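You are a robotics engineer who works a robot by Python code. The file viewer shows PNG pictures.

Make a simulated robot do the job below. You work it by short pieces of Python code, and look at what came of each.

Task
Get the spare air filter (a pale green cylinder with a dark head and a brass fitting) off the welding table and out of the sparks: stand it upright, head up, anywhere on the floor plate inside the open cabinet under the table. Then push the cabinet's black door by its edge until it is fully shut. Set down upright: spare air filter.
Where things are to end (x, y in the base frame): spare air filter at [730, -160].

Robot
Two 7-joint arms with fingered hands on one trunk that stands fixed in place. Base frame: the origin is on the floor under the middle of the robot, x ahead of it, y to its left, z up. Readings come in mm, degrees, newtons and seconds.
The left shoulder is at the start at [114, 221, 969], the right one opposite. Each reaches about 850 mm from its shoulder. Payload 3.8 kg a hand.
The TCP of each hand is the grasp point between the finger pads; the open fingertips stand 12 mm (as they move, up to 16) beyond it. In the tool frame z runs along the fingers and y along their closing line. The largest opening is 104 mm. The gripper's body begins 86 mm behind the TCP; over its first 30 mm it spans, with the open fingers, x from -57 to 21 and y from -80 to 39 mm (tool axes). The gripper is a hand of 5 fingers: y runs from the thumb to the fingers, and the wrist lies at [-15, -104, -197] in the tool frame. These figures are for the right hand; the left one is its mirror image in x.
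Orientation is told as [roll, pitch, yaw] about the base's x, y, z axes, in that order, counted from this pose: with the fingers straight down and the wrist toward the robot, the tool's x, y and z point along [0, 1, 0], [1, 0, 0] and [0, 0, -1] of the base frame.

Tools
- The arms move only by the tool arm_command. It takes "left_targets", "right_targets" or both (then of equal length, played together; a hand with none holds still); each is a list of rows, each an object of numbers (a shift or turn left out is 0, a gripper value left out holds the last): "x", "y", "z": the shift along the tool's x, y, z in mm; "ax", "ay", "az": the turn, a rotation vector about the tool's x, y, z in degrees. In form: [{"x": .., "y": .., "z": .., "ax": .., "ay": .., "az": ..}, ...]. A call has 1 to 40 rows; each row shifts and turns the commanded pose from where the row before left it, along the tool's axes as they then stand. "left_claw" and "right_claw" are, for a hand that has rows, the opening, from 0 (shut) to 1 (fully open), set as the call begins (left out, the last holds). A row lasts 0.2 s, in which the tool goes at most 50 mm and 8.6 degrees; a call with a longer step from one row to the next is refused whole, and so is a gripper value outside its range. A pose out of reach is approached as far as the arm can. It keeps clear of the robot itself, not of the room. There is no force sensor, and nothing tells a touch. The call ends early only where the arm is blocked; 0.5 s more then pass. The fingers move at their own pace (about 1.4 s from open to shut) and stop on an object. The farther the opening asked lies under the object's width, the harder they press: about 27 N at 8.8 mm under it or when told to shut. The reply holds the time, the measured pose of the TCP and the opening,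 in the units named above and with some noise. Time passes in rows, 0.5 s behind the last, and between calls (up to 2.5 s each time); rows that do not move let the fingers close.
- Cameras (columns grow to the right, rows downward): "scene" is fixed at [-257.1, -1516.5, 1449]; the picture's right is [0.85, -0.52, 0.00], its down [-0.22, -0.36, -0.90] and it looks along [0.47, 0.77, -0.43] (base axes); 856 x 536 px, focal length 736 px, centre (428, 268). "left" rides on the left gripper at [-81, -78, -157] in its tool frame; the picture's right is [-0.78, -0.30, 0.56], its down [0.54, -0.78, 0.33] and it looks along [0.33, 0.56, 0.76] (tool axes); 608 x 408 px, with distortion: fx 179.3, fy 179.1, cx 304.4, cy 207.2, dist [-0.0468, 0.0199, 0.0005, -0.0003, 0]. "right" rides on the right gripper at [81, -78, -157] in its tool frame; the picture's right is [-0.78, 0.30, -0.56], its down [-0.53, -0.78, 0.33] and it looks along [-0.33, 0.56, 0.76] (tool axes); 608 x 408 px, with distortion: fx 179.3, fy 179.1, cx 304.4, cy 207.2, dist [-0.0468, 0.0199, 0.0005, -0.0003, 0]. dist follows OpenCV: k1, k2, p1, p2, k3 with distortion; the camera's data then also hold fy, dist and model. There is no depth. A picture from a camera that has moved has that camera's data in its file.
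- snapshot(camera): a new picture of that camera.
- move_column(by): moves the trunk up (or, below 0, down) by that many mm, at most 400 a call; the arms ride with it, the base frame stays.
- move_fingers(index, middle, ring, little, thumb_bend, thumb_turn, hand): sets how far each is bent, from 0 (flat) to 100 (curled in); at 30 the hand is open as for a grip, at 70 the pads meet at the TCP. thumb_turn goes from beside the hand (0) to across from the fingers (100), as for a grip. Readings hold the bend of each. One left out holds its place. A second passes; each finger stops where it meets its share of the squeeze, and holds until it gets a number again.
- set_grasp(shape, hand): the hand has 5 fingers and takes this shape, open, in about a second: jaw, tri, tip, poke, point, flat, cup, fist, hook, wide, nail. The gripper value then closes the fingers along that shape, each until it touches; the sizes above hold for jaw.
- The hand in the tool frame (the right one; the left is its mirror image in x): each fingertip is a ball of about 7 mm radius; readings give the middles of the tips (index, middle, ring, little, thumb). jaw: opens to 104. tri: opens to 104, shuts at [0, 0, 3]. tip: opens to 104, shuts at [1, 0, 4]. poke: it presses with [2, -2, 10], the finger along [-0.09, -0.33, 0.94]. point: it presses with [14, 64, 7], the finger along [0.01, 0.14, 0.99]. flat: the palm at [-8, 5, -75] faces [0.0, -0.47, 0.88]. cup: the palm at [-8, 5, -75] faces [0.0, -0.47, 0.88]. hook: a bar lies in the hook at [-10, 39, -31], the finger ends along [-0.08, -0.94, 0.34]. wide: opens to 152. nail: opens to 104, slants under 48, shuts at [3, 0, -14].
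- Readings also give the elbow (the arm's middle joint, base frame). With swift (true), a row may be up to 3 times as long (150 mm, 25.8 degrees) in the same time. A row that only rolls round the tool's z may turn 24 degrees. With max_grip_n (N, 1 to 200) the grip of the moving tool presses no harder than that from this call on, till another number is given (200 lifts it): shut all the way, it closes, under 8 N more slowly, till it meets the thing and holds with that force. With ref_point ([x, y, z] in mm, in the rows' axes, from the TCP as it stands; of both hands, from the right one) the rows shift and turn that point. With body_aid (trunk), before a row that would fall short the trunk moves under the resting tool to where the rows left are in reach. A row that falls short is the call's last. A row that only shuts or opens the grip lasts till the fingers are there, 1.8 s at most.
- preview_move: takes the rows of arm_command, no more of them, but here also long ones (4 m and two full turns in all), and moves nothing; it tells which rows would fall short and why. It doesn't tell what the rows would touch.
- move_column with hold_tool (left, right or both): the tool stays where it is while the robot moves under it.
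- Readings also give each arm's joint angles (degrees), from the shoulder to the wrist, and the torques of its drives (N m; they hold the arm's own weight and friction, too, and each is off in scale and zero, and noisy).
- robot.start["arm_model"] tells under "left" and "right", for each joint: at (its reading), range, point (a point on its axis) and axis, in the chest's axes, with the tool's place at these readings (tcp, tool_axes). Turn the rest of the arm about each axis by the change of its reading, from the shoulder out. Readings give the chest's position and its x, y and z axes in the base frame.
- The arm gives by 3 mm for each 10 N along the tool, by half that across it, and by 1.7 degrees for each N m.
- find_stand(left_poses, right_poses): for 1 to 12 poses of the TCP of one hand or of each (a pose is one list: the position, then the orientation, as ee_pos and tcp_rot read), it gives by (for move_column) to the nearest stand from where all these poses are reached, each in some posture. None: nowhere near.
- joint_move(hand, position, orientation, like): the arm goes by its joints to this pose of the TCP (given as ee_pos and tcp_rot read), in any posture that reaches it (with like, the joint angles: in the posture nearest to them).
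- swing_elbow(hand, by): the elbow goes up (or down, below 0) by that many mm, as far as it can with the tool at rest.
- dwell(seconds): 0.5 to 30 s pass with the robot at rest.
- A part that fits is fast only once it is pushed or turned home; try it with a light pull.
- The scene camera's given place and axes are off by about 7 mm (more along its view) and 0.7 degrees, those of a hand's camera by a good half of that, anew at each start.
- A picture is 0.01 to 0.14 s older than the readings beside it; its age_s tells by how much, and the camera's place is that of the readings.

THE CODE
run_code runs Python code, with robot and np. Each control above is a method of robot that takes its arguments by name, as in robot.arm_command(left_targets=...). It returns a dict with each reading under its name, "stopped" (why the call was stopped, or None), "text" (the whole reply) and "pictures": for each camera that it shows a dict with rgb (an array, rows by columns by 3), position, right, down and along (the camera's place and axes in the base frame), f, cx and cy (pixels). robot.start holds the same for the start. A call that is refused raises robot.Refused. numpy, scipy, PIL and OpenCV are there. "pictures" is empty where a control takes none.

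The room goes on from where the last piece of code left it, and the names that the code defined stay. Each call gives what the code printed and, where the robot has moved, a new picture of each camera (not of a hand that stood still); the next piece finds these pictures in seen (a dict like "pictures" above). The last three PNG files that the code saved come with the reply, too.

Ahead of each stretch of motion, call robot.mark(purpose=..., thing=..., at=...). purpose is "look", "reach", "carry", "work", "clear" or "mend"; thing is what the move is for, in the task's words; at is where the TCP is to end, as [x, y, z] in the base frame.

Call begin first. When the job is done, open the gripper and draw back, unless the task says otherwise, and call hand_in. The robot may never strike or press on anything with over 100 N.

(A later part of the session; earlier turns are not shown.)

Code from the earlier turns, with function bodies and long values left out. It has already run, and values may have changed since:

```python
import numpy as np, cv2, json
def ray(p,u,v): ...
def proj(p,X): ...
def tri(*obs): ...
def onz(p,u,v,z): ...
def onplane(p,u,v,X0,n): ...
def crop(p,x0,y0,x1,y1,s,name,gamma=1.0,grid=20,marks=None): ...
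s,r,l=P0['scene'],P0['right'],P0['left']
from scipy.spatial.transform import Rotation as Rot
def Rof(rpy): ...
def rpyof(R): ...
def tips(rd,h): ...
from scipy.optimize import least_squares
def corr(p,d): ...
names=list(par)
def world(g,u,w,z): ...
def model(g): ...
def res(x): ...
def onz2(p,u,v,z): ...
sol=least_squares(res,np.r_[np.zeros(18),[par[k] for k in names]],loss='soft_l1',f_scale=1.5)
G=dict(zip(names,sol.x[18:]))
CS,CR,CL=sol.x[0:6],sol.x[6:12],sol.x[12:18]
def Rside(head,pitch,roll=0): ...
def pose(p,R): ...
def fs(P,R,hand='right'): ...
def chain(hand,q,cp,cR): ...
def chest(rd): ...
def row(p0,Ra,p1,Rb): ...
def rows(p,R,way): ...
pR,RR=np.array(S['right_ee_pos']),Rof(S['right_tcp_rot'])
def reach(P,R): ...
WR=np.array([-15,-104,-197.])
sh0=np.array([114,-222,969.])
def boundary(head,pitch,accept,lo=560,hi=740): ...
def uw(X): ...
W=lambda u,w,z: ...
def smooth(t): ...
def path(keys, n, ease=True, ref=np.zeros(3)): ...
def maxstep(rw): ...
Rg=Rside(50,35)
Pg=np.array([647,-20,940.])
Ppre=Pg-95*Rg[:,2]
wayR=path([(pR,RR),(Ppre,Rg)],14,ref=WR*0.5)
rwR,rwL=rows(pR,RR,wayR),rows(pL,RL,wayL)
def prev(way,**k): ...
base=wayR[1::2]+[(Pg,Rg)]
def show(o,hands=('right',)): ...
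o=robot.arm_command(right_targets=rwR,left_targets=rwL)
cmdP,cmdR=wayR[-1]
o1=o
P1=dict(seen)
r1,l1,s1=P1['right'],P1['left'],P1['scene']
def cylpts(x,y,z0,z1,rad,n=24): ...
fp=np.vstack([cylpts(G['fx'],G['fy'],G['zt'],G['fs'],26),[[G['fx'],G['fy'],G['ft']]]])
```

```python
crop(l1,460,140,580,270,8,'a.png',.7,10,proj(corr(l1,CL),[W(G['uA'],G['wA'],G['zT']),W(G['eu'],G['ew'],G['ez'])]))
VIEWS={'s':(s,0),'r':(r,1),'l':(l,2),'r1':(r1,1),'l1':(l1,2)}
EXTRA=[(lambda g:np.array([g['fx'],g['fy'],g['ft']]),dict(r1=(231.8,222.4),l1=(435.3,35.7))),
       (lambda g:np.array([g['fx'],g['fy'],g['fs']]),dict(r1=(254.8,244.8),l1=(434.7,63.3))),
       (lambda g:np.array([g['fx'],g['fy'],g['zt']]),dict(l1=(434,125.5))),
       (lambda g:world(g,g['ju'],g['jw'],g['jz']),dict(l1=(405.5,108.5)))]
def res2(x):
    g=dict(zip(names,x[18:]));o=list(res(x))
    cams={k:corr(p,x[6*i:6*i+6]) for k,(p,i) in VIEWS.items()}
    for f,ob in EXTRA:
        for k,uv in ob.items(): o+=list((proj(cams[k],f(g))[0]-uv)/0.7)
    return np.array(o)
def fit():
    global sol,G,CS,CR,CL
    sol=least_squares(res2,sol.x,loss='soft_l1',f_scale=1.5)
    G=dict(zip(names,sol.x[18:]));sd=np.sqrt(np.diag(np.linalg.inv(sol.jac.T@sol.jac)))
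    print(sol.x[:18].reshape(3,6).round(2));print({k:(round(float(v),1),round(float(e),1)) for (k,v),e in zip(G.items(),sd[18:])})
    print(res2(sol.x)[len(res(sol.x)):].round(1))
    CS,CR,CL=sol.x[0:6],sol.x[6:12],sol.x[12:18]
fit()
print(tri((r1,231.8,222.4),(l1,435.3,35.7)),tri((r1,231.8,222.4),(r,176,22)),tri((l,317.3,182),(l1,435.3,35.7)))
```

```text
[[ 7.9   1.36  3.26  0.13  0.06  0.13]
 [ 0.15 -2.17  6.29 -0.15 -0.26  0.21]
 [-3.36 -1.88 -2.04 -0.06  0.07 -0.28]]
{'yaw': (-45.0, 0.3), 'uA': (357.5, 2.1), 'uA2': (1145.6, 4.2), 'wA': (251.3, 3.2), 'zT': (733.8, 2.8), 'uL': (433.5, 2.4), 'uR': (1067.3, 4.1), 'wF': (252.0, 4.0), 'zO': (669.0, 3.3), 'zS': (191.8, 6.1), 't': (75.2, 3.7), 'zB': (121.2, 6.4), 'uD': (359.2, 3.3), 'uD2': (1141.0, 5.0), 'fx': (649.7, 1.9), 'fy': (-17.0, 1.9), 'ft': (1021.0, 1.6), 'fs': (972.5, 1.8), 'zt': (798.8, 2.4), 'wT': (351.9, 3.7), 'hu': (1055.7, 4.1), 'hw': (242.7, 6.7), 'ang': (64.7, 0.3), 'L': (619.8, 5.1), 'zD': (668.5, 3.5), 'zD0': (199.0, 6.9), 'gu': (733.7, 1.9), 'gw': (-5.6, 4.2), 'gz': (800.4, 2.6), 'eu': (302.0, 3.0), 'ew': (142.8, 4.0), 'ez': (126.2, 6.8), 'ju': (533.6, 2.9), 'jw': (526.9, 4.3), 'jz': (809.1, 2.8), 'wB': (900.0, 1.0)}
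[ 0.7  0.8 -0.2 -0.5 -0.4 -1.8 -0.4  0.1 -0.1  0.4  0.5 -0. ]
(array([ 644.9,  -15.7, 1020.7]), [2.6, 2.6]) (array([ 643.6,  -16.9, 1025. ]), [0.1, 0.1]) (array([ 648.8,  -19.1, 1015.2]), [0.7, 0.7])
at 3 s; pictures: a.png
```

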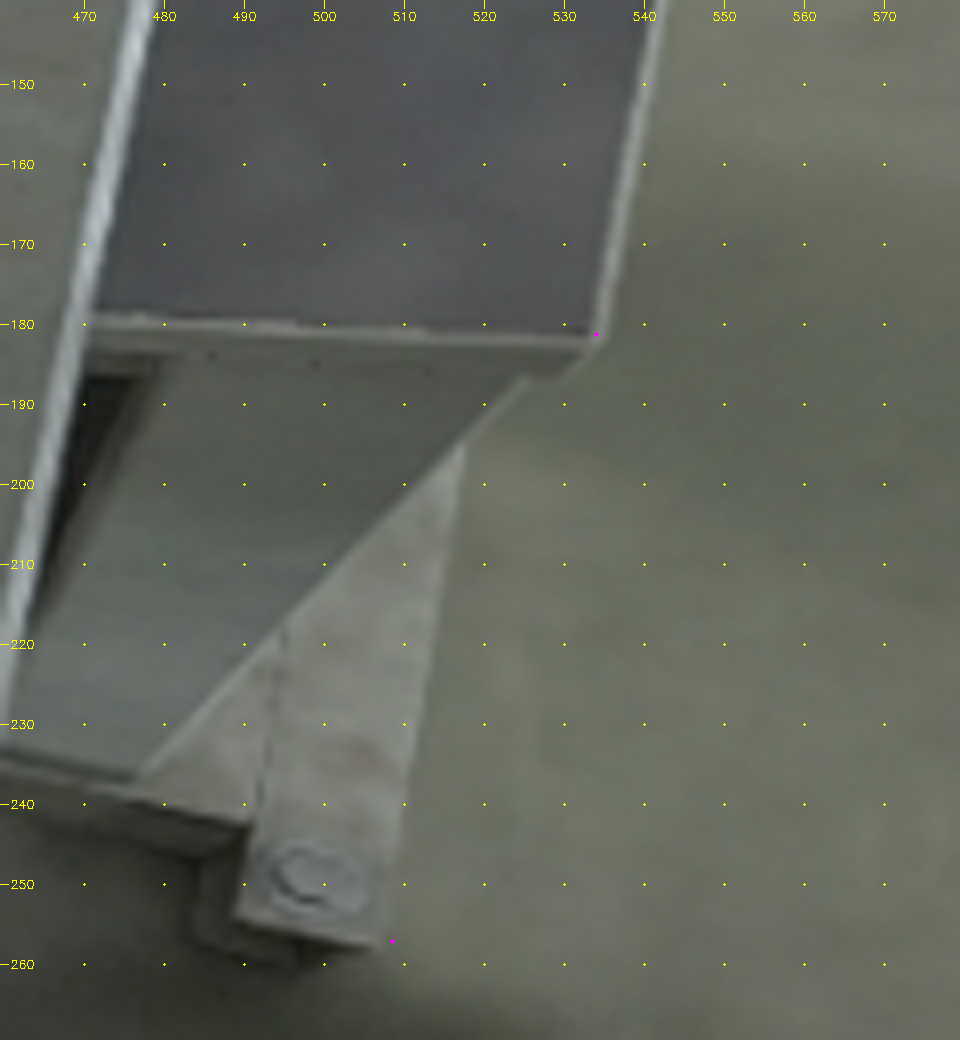

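```python
def go(way,**k):
    global cmdP,cmdR,last
    rw=rows(cmdP,cmdR,way)
    o=robot.arm_command(right_targets=rw,**k);last=o
    cmdP,cmdR=np.array(way[-1][0],float),way[-1][1]
    show(o);print('  err',(np.array(o['right_ee_pos'])-cmdP).round(1),Rot.from_matrix(Rof(o['right_tcp_rot'])@cmdR.T).as_rotvec(degrees=True).round(1))
    if o['stopped']: print(o['text'])
    return o
def pv(way):
    rw=rows(cmdP,cmdR,way);print(len(rw),maxstep(rw),robot.preview_move(right_targets=rw)['text'].split('\n')[0])
Pg=np.array([650,-15.5,938.])
way=path([(cmdP,cmdR),(Pg,Rg)],5);pv(way)
robot.mark(purpose='reach',thing='spare air filter',at=[float(v) for v in Pg])
o=go(way);Pa=o['pictures']
if not o['stopped']:
    o=go([(Pg,Rg)],right_claw=0.0);print(o['right_fingertips'])
```

```text
5 (np.float64(25.4), np.float64(0.0)) every row is in reach
stopped None t 5.0
  right ee_pos [649.6, -17.7, 937.2]
  right tcp_rot [55.0, 0.2, -40.2]
  right grip_width 104.0
  right bend [30.0, 30.0, 30.0, 30.0, 30.0, 97.0]
  right joint angles [-36.3, 142.4, 68.1, 115.8, 47.6, -61.6, 155.6]
  right joint torques [14.52, 0.25, 6.39, -3.0, -0.94, 0.17, 0.13]
  right elbow [330.7, -378.2, 1093.0]
  chest [75.9, -0.7, 984.5] [[0.9299, 0.0, -0.3679], [0.0, 1.0, 0.0], [0.3679, 0.0, 0.9299]] [-75.0, 381.0]
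  err [-0.4 -2.2 -0.8] [ 0.1  0.2 -0.2]
stopped None t 8.3
  right ee_pos [649.4, -16.8, 935.9]
  right tcp_rot [54.7, 0.0, -40.0]
  right grip_width 40.1
  right bend [55.0, 52.0, 54.0, 58.0, 55.0, 100.0]
  right joint angles [-36.1, 142.3, 68.0, 116.1, 47.5, -61.7, 155.5]
  right joint torques [14.55, 1.54, 7.73, -2.99, -0.75, 0.25, 0.25]
  right elbow [328.4, -376.6, 1093.2]
  chest [76.1, -0.7, 984.4] [[0.9298, 0.0, -0.3681], [0.0, 1.0, 0.0], [0.3681, 0.0, 0.9298]] [-75.0, 381.0]
  err [-0.6 -1.3 -2.1] [-0.2  0.2  0. ]
[[6.0, 26.9, 3.9], [-10.9, 30.1, 4.1], [-28.7, 28.0, -0.7], [-42.8, 25.6, -12.4], [1.2, -28.5, 2.3]]
at 8 s; pictures: scene, right
```

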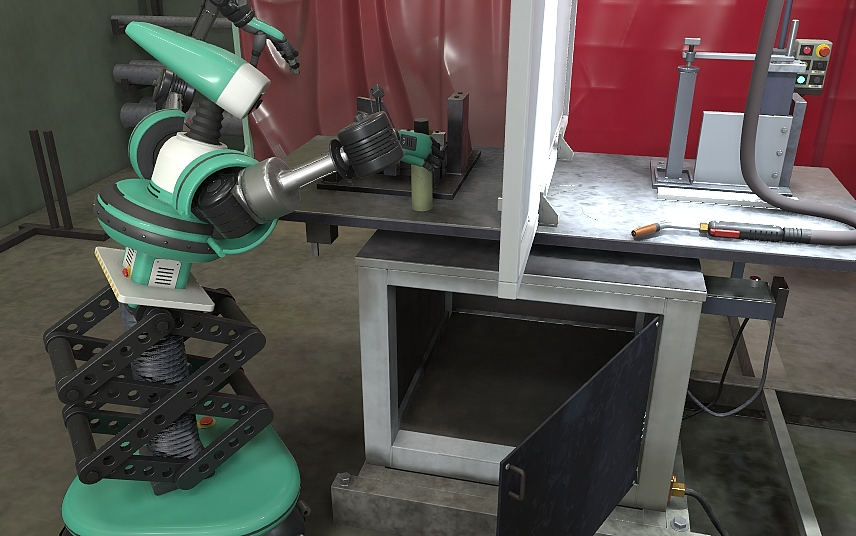

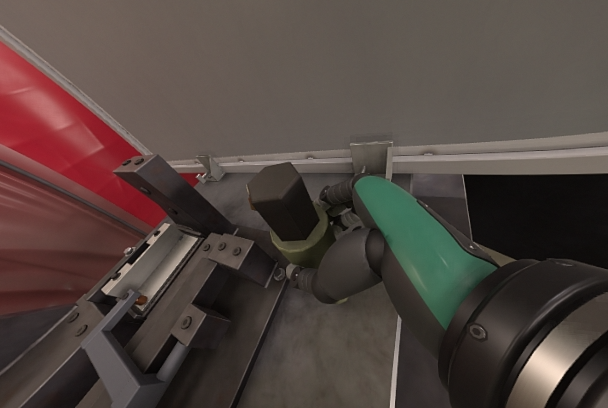

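```python
P2=dict(seen);o2=o;r2=P2['right']
fp=np.vstack([cylpts(G['fx'],G['fy'],G['zt'],G['fs'],26),[[G['fx'],G['fy'],G['ft']]]])
crop(r2,230,150,390,310,7,'a.png',.55,10,proj(corr(r2,CR),np.vstack([fp,tips(o,'right')])))
print(Pa.keys())
if 'right' in Pa: crop(Pa['right'],230,150,390,330,6,'c.png',.55,10,proj(corr(Pa['right'],CR),fp))
crop(P2['scene'],370,100,490,230,8,'b.png',.8,10,proj(corr(P2['scene'],CS),fp))
```

```text
dict_keys([])
at 8 s; pictures: a.png, b.png
```

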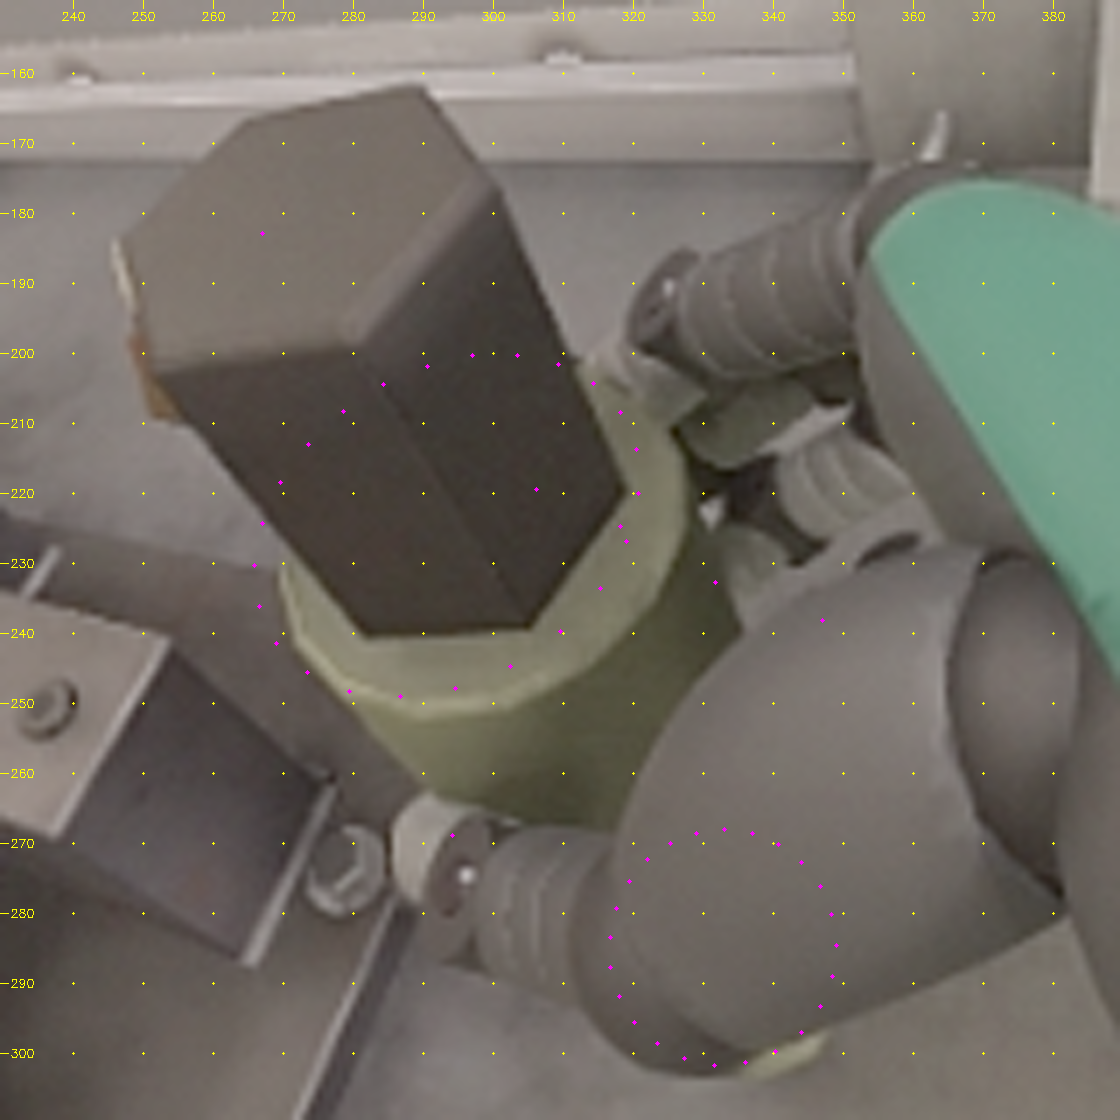

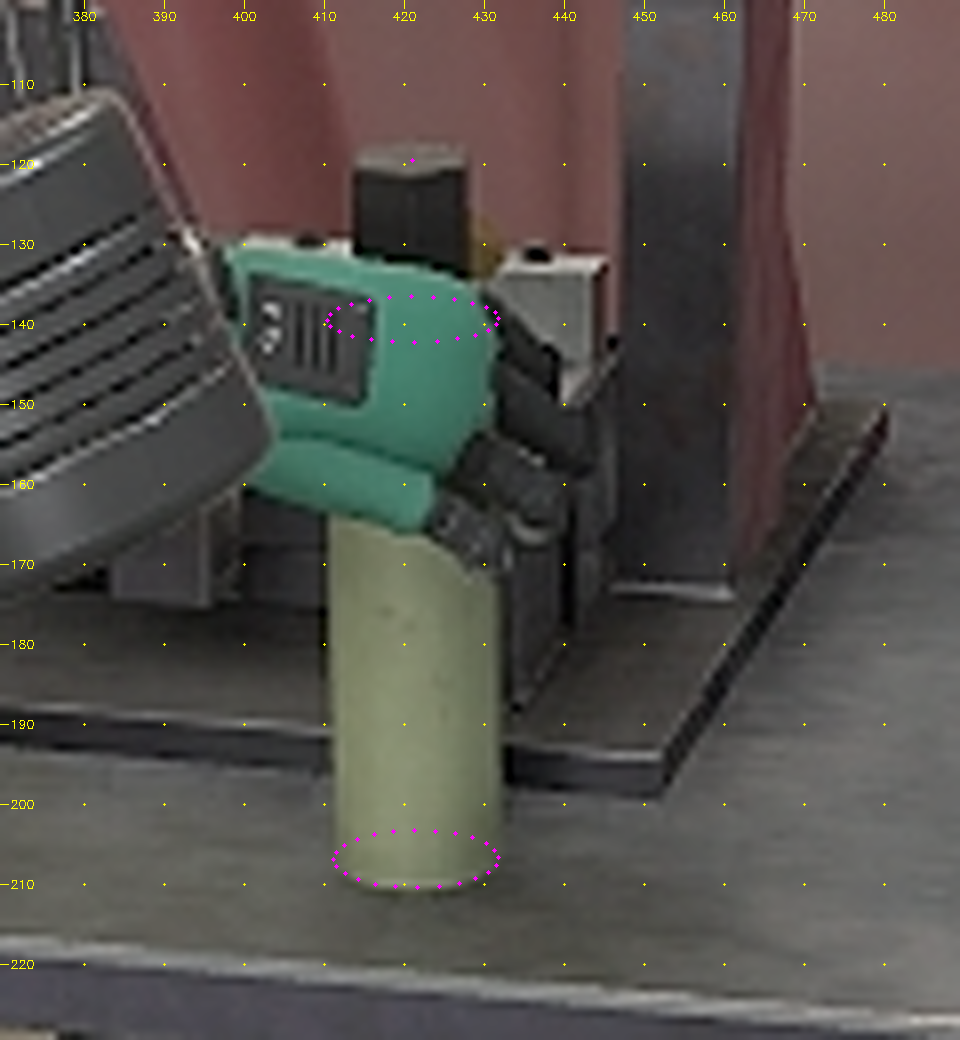

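```python
Pl=Pg+np.array([-6,-14,40])
way=[(Pg+[0,0,7],Rg),(Pg+[0,-1,19],Rg),(Pg+[-2,-6,32],Rg),(Pl,Rg)];pv(way)
robot.mark(purpose='carry',thing='spare air filter',at=[730,-160,332])
o=go(way);print(o['right_fingertips'])
```

```text
4 (np.float64(14.1), np.float64(0.0)) every row is in reach
stopped None t 9.6
  right ee_pos [643.8, -29.5, 977.7]
  right tcp_rot [54.9, 0.2, -40.0]
  right grip_width 39.1
  right bend [55.0, 53.0, 54.0, 58.0, 55.0, 100.0]
  right joint angles [-35.7, 138.4, 74.2, 116.2, 53.2, -64.1, 148.0]
  right joint torques [15.88, 0.89, 8.82, -4.44, -1.56, 0.48, 0.28]
  right elbow [316.2, -395.9, 1092.7]
  chest [77.4, 0.1, 985.3] [[0.9299, 0.0, -0.3679], [0.0, 1.0, 0.0001], [0.3679, -0.0001, 0.9299]] [-75.0, 381.0]
  err [-0.2  0.  -0.3] [0.1 0.2 0. ]
[[6.0, 25.7, 3.6], [-12.1, 29.4, 4.5], [-27.3, 28.3, 0.3], [-42.8, 25.6, -12.4], [1.2, -28.5, 2.3]]
at 10 s; pictures: scene, right
```

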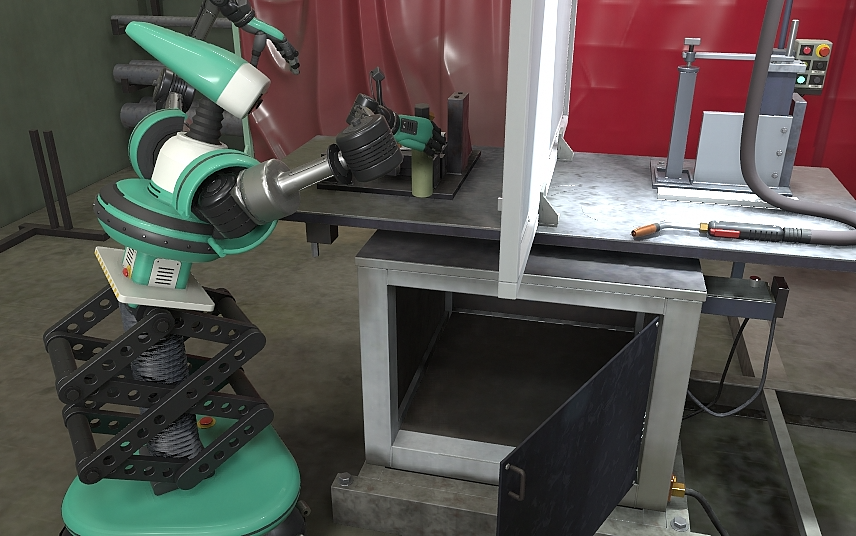

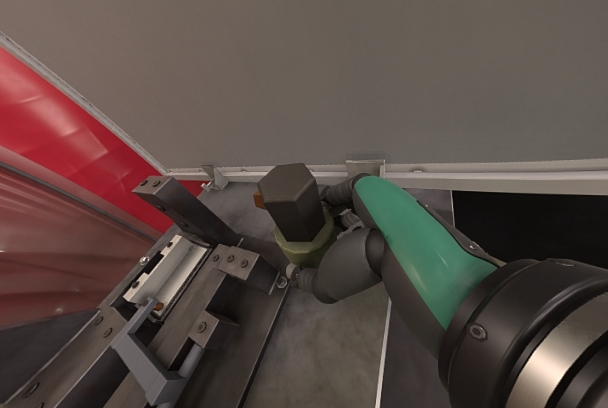

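```python
P3=dict(seen);o3=o;r3=P3['right']
fp3=fp+(np.array(o3['right_ee_pos'])-o2['right_ee_pos'])
crop(r3,230,150,390,310,7,'a.png',.55,10,proj(corr(r3,CR),fp3))
crop(P3['scene'],370,90,490,220,8,'b.png',.8,10,proj(corr(P3['scene'],CS),fp3))
l3=robot.snapshot(camera='left')['pictures']['left']
crop(l3,380,0,540,150,7,'c.png',.7,10,proj(corr(l3,CL),fp3))
```

```text
at 10 s; pictures: a.png, b.png, c.png
```

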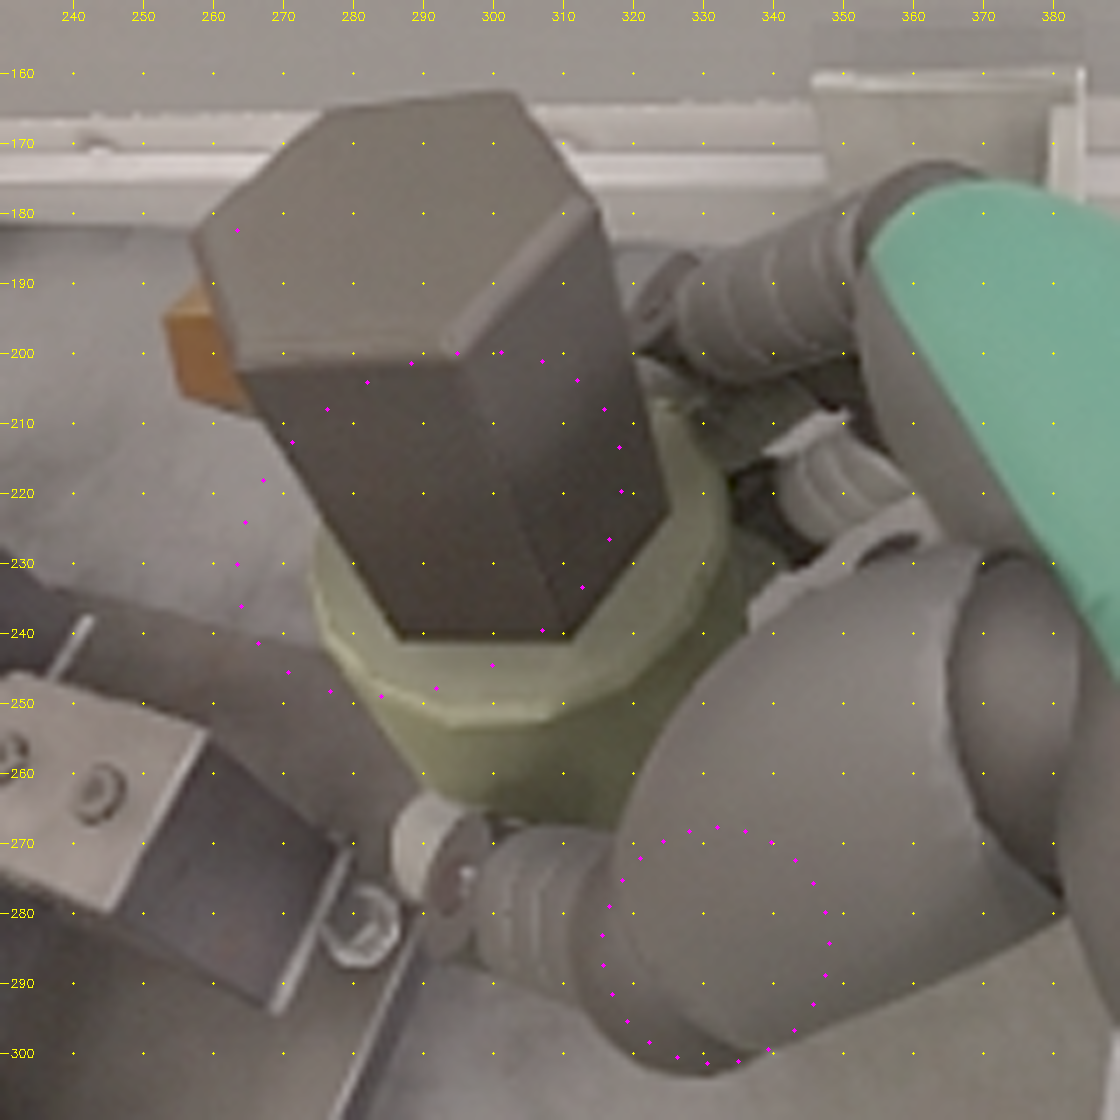

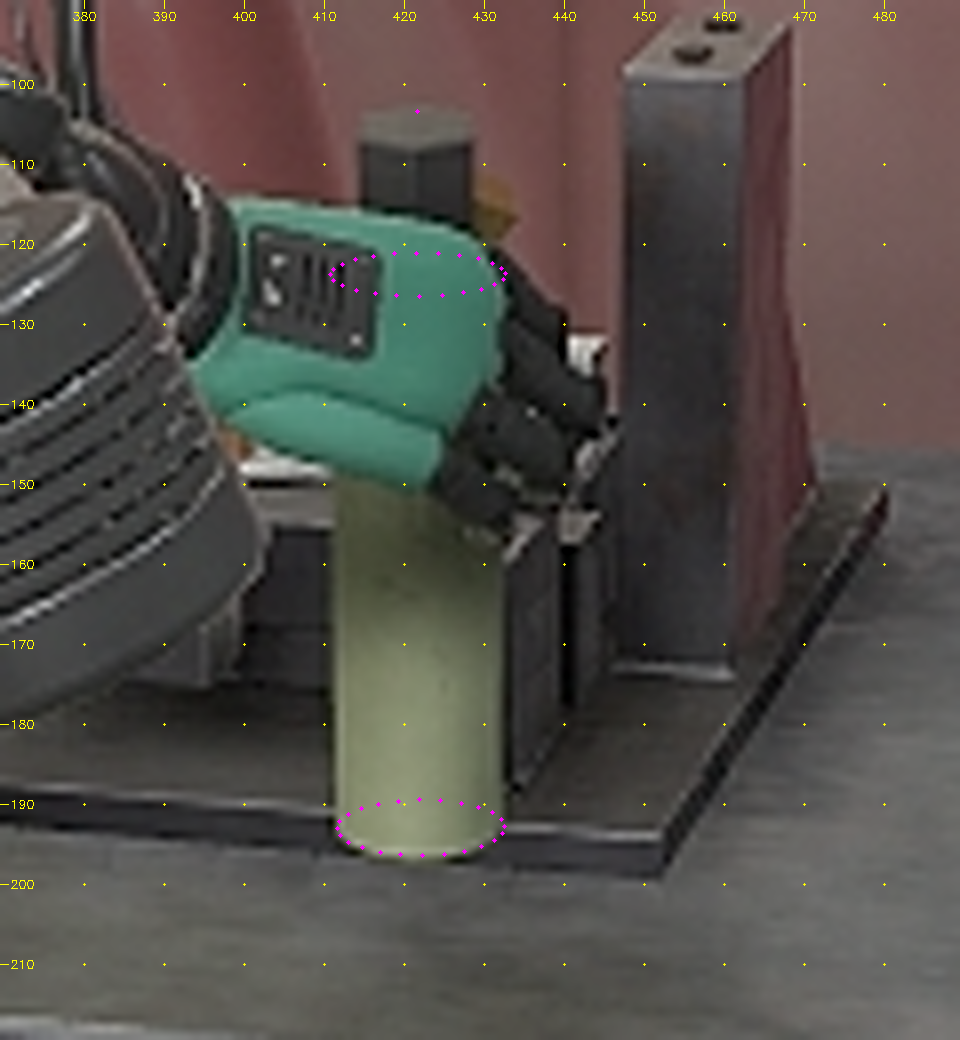

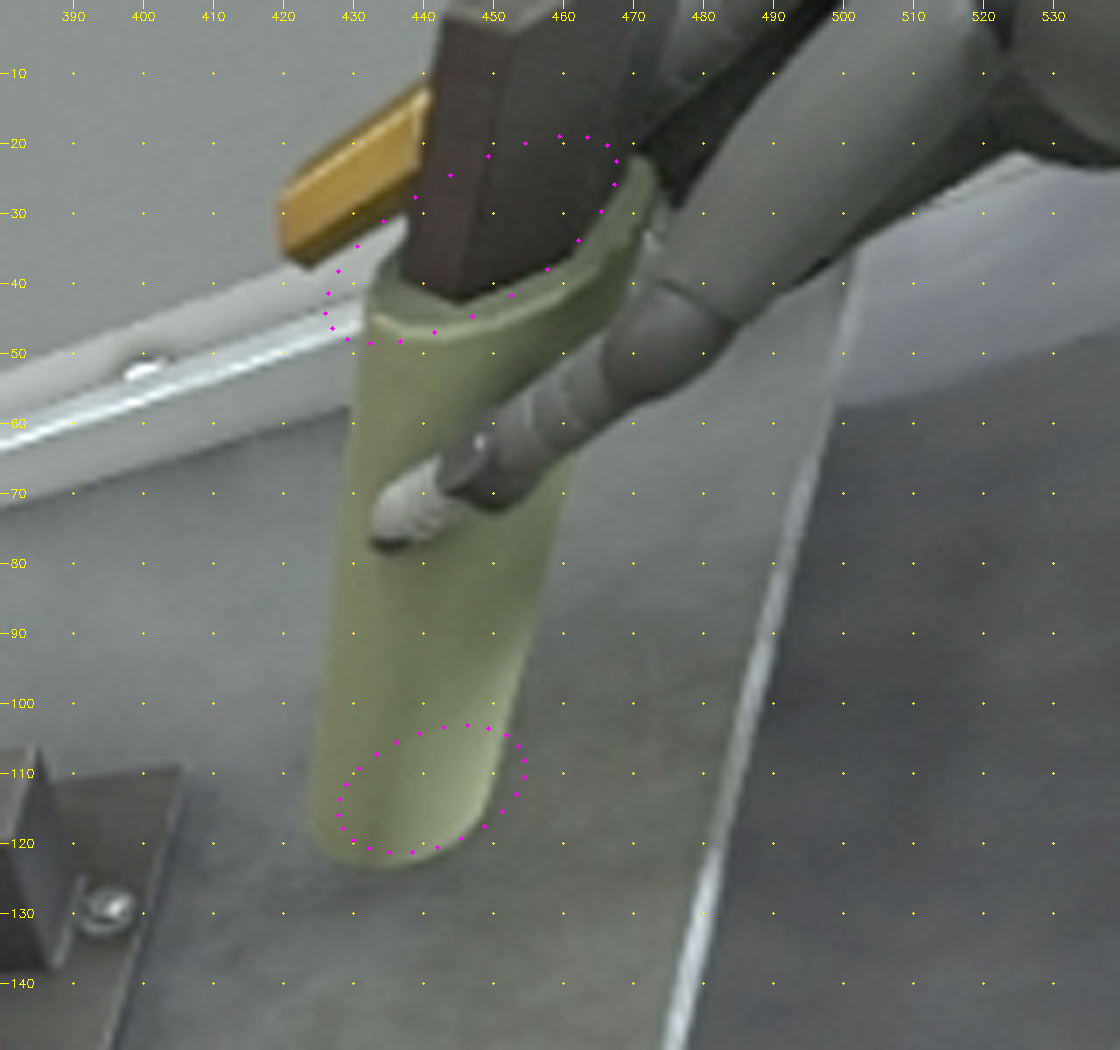

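```python
HS,HT=G['fs']-G['zt'],G['ft']-G['zt']
def fitfilter(obs,B0):
    def f(x):
        a=np.array([x[3],x[4],1.]);a/=np.linalg.norm(a)
        return np.concatenate([(proj(p,x[:3]+a*h)[0]-uv)/sg for p,h,uv,sg in obs])
    q=least_squares(f,np.r_[B0,0,0]);a=np.array([q.x[3],q.x[4],1.]);a/=np.linalg.norm(a)
    print('bottom',q.x[:3].round(1),'axis',a.round(3),'tilt',np.degrees(np.arccos(a[2])).round(1),q.fun.round(1))
    return q.x[:3],a
c3r,c3s,c3l=corr(r3,CR),corr(P3['scene'],CS),corr(l3,CL)
B3,a3=fitfilter([(c3r,HT,(285.5,182),1.5),(c3r,HS,(303,226),1.5),(c3s,HT,(421.3,105.3),.6),(c3s,0,(421.8,193.3),.6),(c3l,0,(436.5,114.5),.8),(c3l,HS,(452,34),1)],[645,-30,840])
R3=Rof(o3['right_tcp_rot']);Bt=R3.T@(B3-o3['right_ee_pos']);at=R3.T@a3
print('in tool',Bt.round(1),at.round(3),'pitch for upright',np.degrees(np.arctan2(-at[2],at[0])))
def Rup(head):
    R=Rside(head,35);a=R@at;v=np.cross(a,[0,0,1]);return Rot.from_rotvec(v/np.linalg.norm(v)*np.arccos(a[2])).as_matrix()@R
print(rpyof(Rup(50)),Rup(50)@Bt)
Rm=Rup(65)
keys=[(cmdP,cmdR),(W(545,305,985),Rside(57,37)),(W(600,180,905),Rm),(W(615,160,700),Rm),(W(622,185,490),Rup(55))]
way=path(keys,26);pv(way)
for p,R in way: print(uw(p),'bottom',uw(p+R@Bt),'wrist',uw(p+R@WR),round(np.linalg.norm(p+R@WR-sh0)))
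```

```text
bottom [647.2 -22.3 837.9] axis [-0.049 -0.089  0.995] tilt 5.8 [-0.7  1.2 -1.1 -1.2  0.4  1.9 -0.3 -0.7  0.2  0.1  1.  -0.9]
in tool [-109.9   -1.6   86.7] [ 0.757  0.016 -0.654] pitch for upright 40.83352979117895
[ 49.16647021  -0.92429315 -39.95290516] [  -3.52080654   -5.2482476  -139.84550462]
26 (np.float64(36.7), np.float64(2.0)) every row is in reach
[483. 422. 980.] bottom [481. 429. 840.] wrist [ 396.  243. 1081.] 374
[492. 407. 983.] bottom [489. 414. 843.] wrist [ 407.  227. 1085.] 366
[502. 389. 986.] bottom [499. 395. 846.] wrist [ 420.  208. 1088.] 358
[513. 369. 988.] bottom [510. 374. 848.] wrist [ 435.  187. 1091.] 351
[525. 346. 989.] bottom [522. 351. 849.] wrist [ 450.  163. 1093.] 344
[537. 321. 987.] bottom [535. 325. 848.] wrist [ 467.  137. 1093.] 337
[550. 294. 983.] bottom [548. 296. 843.] wrist [ 485.  109. 1090.] 332
[563. 265. 973.] bottom [562. 266. 833.] wrist [ 503.   80. 1082.] 328
[576. 237. 959.] bottom [576. 235. 819.] wrist [ 520.   51. 1070.] 327
[587. 210. 940.] bottom [588. 207. 800.] wrist [ 537.   25. 1053.] 327
[597. 187. 916.] bottom [599. 182. 776.] wrist [ 550.    2. 1031.] 328
[604. 171. 887.] bottom [607. 164. 747.] wrist [ 561.  -15. 1004.] 331
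[609. 160. 855.] bottom [613. 153. 715.] wrist [568. -25. 972.] 334
[612. 155. 820.] bottom [616. 148. 681.] wrist [572. -31. 937.] 339
[614. 154. 784.] bottom [617. 147. 644.] wrist [573. -32. 901.] 345
[614. 156. 747.] bottom [618. 149. 608.] wrist [573. -30. 864.] 354
[615. 159. 711.] bottom [618. 153. 572.] wrist [571. -27. 827.] 365
[615. 162. 677.] bottom [618. 157. 537.] wrist [568. -23. 793.] 378
[616. 166. 645.] bottom [619. 161. 505.] wrist [565. -18. 761.] 392
[617. 169. 616.] bottom [619. 164. 476.] wrist [562. -14. 731.] 407
[618. 173. 588.] bottom [620. 167. 448.] wrist [558.  -9. 703.] 422
[619. 176. 563.] bottom [621. 170. 423.] wrist [555.  -4. 678.] 437
[620. 179. 540.] bottom [622. 173. 401.] wrist [552.  -0. 656.] 450
[621. 181. 521.] bottom [623. 175. 381.] wrist [550.   4. 636.] 463
[621. 183. 504.] bottom [623. 177. 364.] wrist [547.   7. 619.] 474
[622. 185. 490.] bottom [624. 179. 350.] wrist [545.  10. 606.] 484
at 10 s; pictures: scene
```

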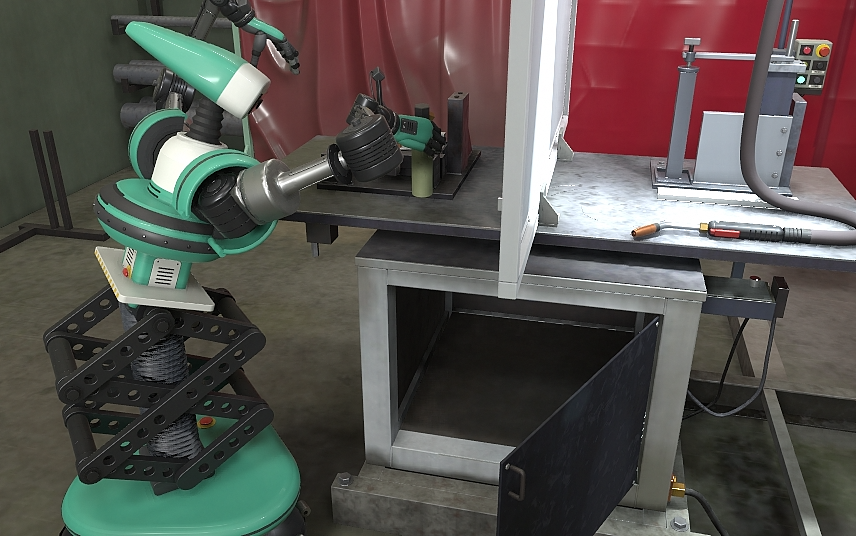

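```python
o=go(way);print(o['right_fingertips'],uw(o['right_elbow']))
```

```text
stopped None t 15.2
  right ee_pos [568.7, -308.9, 488.7]
  right tcp_rot [49.1, -1.0, -35.0]
  right grip_width 37.6
  right bend [57.0, 53.0, 55.0, 58.0, 55.0, 100.0]
  right joint angles [10.3, 45.4, -16.8, 89.8, 23.8, -8.1, 80.8]
  right joint torques [9.21, 7.73, 6.45, 5.53, -0.02, 1.94, 0.16]
  right elbow [102.2, -424.3, 757.7]
  chest [78.5, 0.1, 983.7] [[0.9288, 0.0001, -0.3705], [0.0, 1.0, 0.0002], [0.3705, -0.0002, 0.9288]] [-75.0, 381.0]
  err [-2.1 -0.2 -1.3] [-0.1 -0.  -0. ]
[[6.6, 24.9, 3.9], [-10.7, 30.4, 4.2], [-27.3, 28.3, 0.3], [-42.8, 25.6, -12.4], [0.1, -27.2, 3.5]] [ 372. -228.  758.]
at 15 s; pictures: scene, right
```

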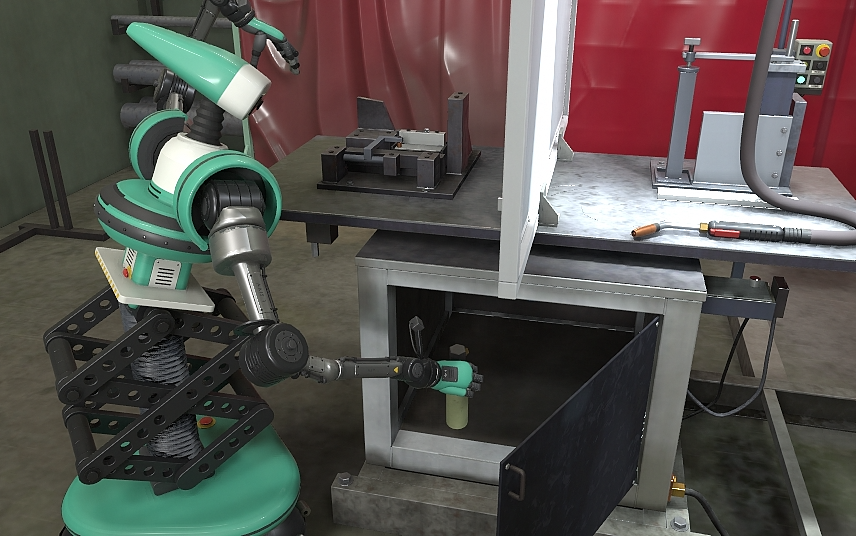

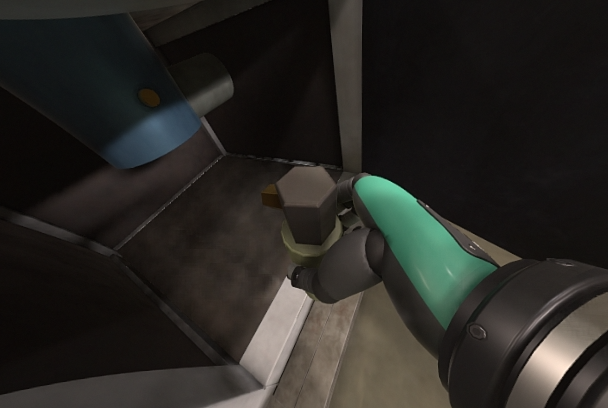

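```python
P4=dict(seen);o4=o;r4=P4['right'];s4=P4['scene']
def filt(rd,Bt,at):
    R=Rof(rd['right_tcp_rot']);B=np.array(rd['right_ee_pos'])+R@Bt;a=R@at
    e1=np.cross(a,[1,0,0]);e1/=np.linalg.norm(e1);e2=np.cross(a,e1);an=np.linspace(0,2*np.pi,24,endpoint=False)
    ring=26*(np.outer(np.cos(an),e1)+np.outer(np.sin(an),e2))
    return np.vstack([B+ring,B+a*HS+ring,[B+a*HT]])
def line(a,b,n=25): return np.linspace(a,b,n)
def cabpts(G):
    g=G;W=lambda u,w,z:world(G,u,w,z)
    return np.vstack([line(W(g['uL'],g['wF'],g['zS']),W(g['uR'],g['wF'],g['zS'])),line(W(g['uL'],g['wF']+g['t'],g['zS']),W(g['uR'],g['wF']+g['t'],g['zS'])),
      line(W(g['uL'],g['wF'],g['zS']),W(g['uL'],g['wF'],450)),line(W(g['uR'],g['wF'],g['zS']),W(g['uR'],g['wF'],g['zO']))])
crop(r4,0,0,400,408,3,'a.png',.45,20,proj(corr(r4,CR),cabpts(G)))
crop(r4,240,150,380,310,7,'b.png',.5,10,proj(corr(r4,CR),filt(o4,Bt,at)))
crop(s4,400,320,510,450,8,'c.png',.6,10,proj(corr(s4,CS),filt(o4,Bt,at)))
```

```text
at 15 s; pictures: a.png, b.png, c.png
```

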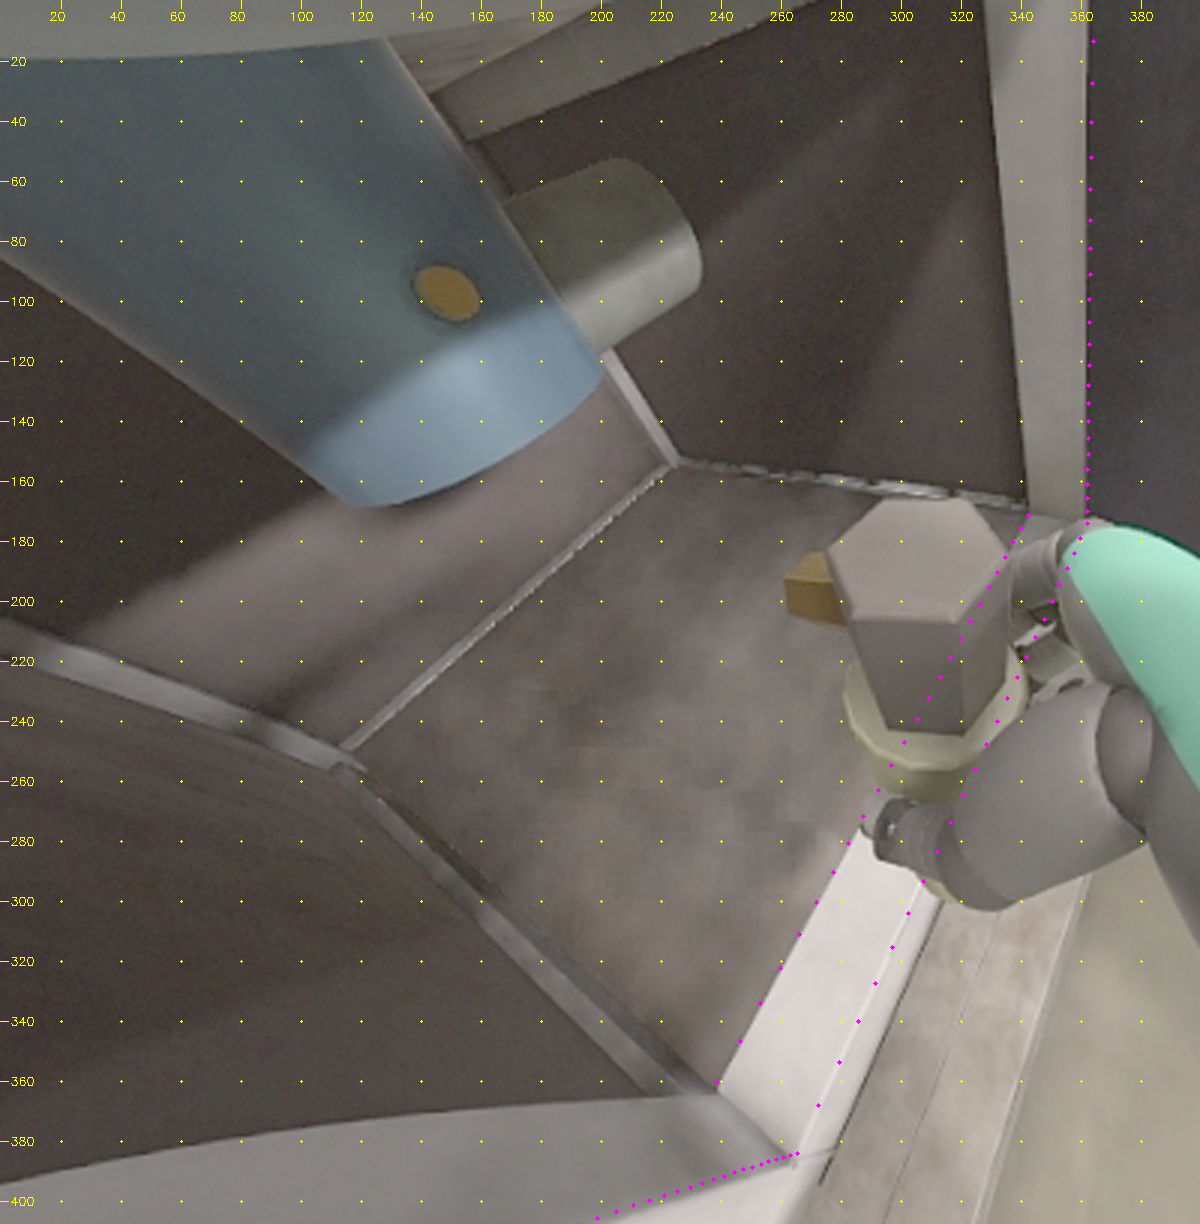

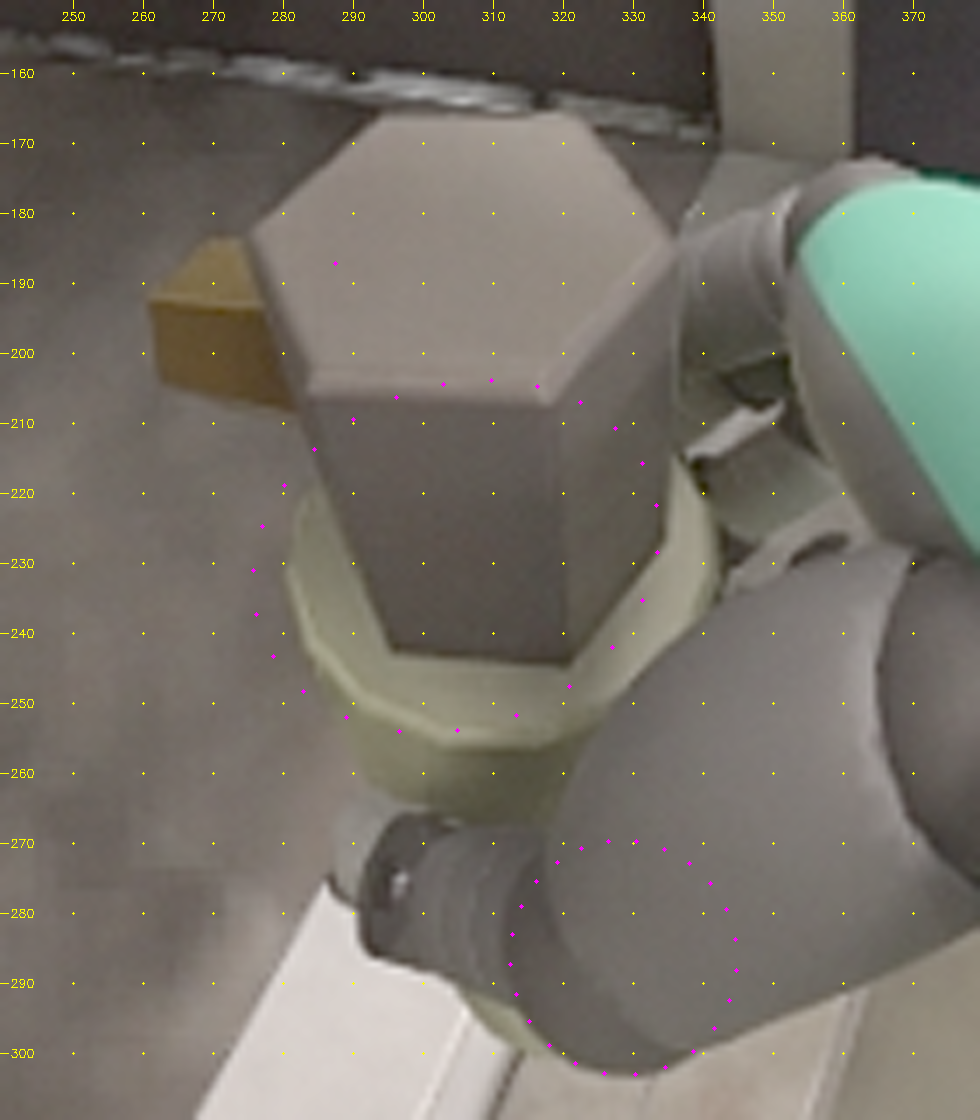

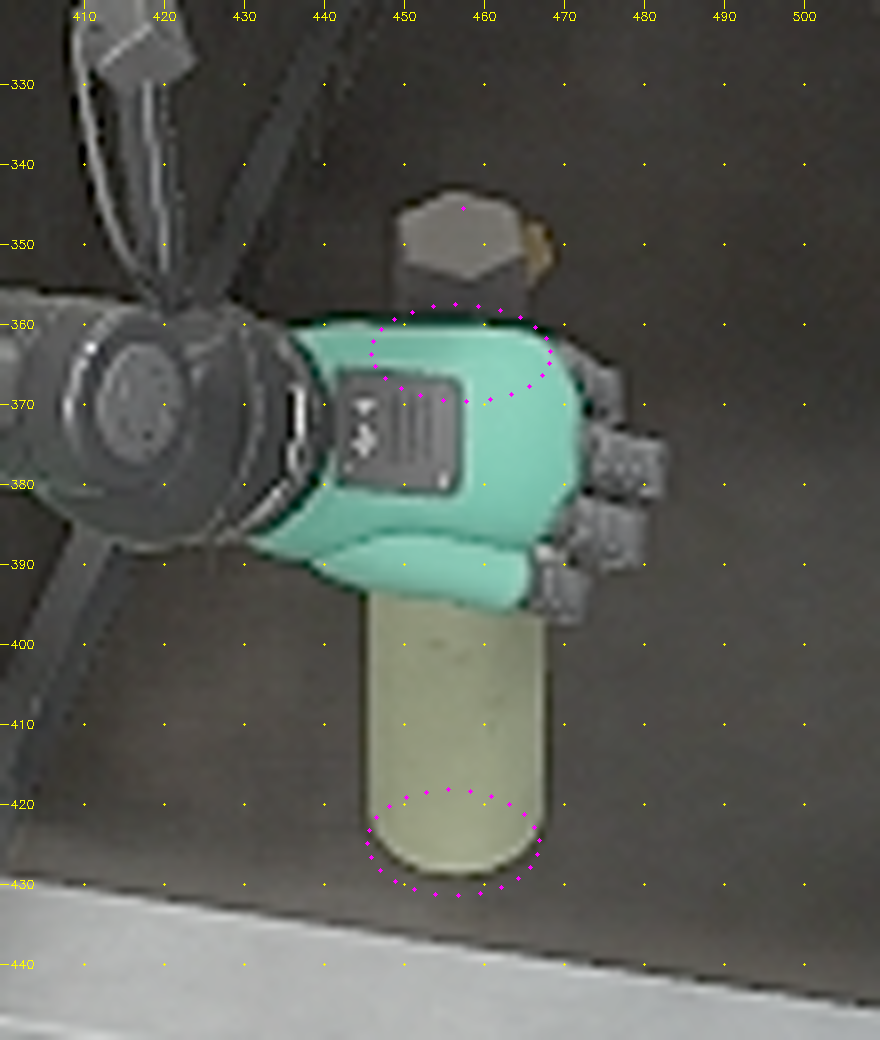

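```python
c4r,c4s=corr(r4,CR),corr(s4,CS)
print('cam',uw(c4r['position']))
B4,a4=fitfilter([(c4r,HT,(305.5,185),1.5),(c4r,HS,(311.5,229.5),1.5),(c4s,HT,(457.2,348.8),.6),(c4s,0,(456.3,422.3),.6),(c4r,0,(321,286),3)],[570,-310,350])
R4=Rof(o4['right_tcp_rot']);print('in tool',(R4.T@(B4-o4['right_ee_pos'])).round(1),(R4.T@a4).round(3))
for uv in [(0,87),(113,165),(128,13),(201,123),(160,152),(148,97),(233,90)]:
    o_,d=ray(c4r,*uv);dd=uw(d*1000);print(uv,dd,'az from w',np.degrees(np.arctan2(dd[0],dd[1])).round(1),'el',np.degrees(np.arcsin(d[2])).round(1))
crop(r4,90,225,170,295,12,'a.png',.4,10)
crop(r4,190,320,300,408,10,'b.png',.45,10)
crop(r4,190,130,360,200,7,'c.png',.4,10)
```

```text
cam [558. 110. 650.]
bottom [ 570.2 -307.   350.1] axis [-0.052 -0.081  0.995] tilt 5.5 [-0.1  1.6  0.7 -1.5  0.5 -0.7 -0.5 -0.3  0.6 -0.6]
in tool [-103.2   -2.3   92.5] [ 0.689  0.021 -0.724]
(0, 87) [114. 993.  13.] az from w 6.5 el 0.7
(113, 165) [ 115.  966. -230.] az from w 6.8 el -13.3
(128, 13) [478. 873.  94.] az from w 28.7 el 5.4
(201, 123) [ 462.  852. -247.] az from w 28.5 el -14.3
(160, 152) [ 263.  926. -270.] az from w 15.9 el -15.7
(148, 97) [373. 923. -97.] az from w 22.0 el -5.6
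(233, 90) [ 632.  753. -182.] az from w 40.0 el -10.5
at 15 s; pictures: a.png, b.png, c.png
```

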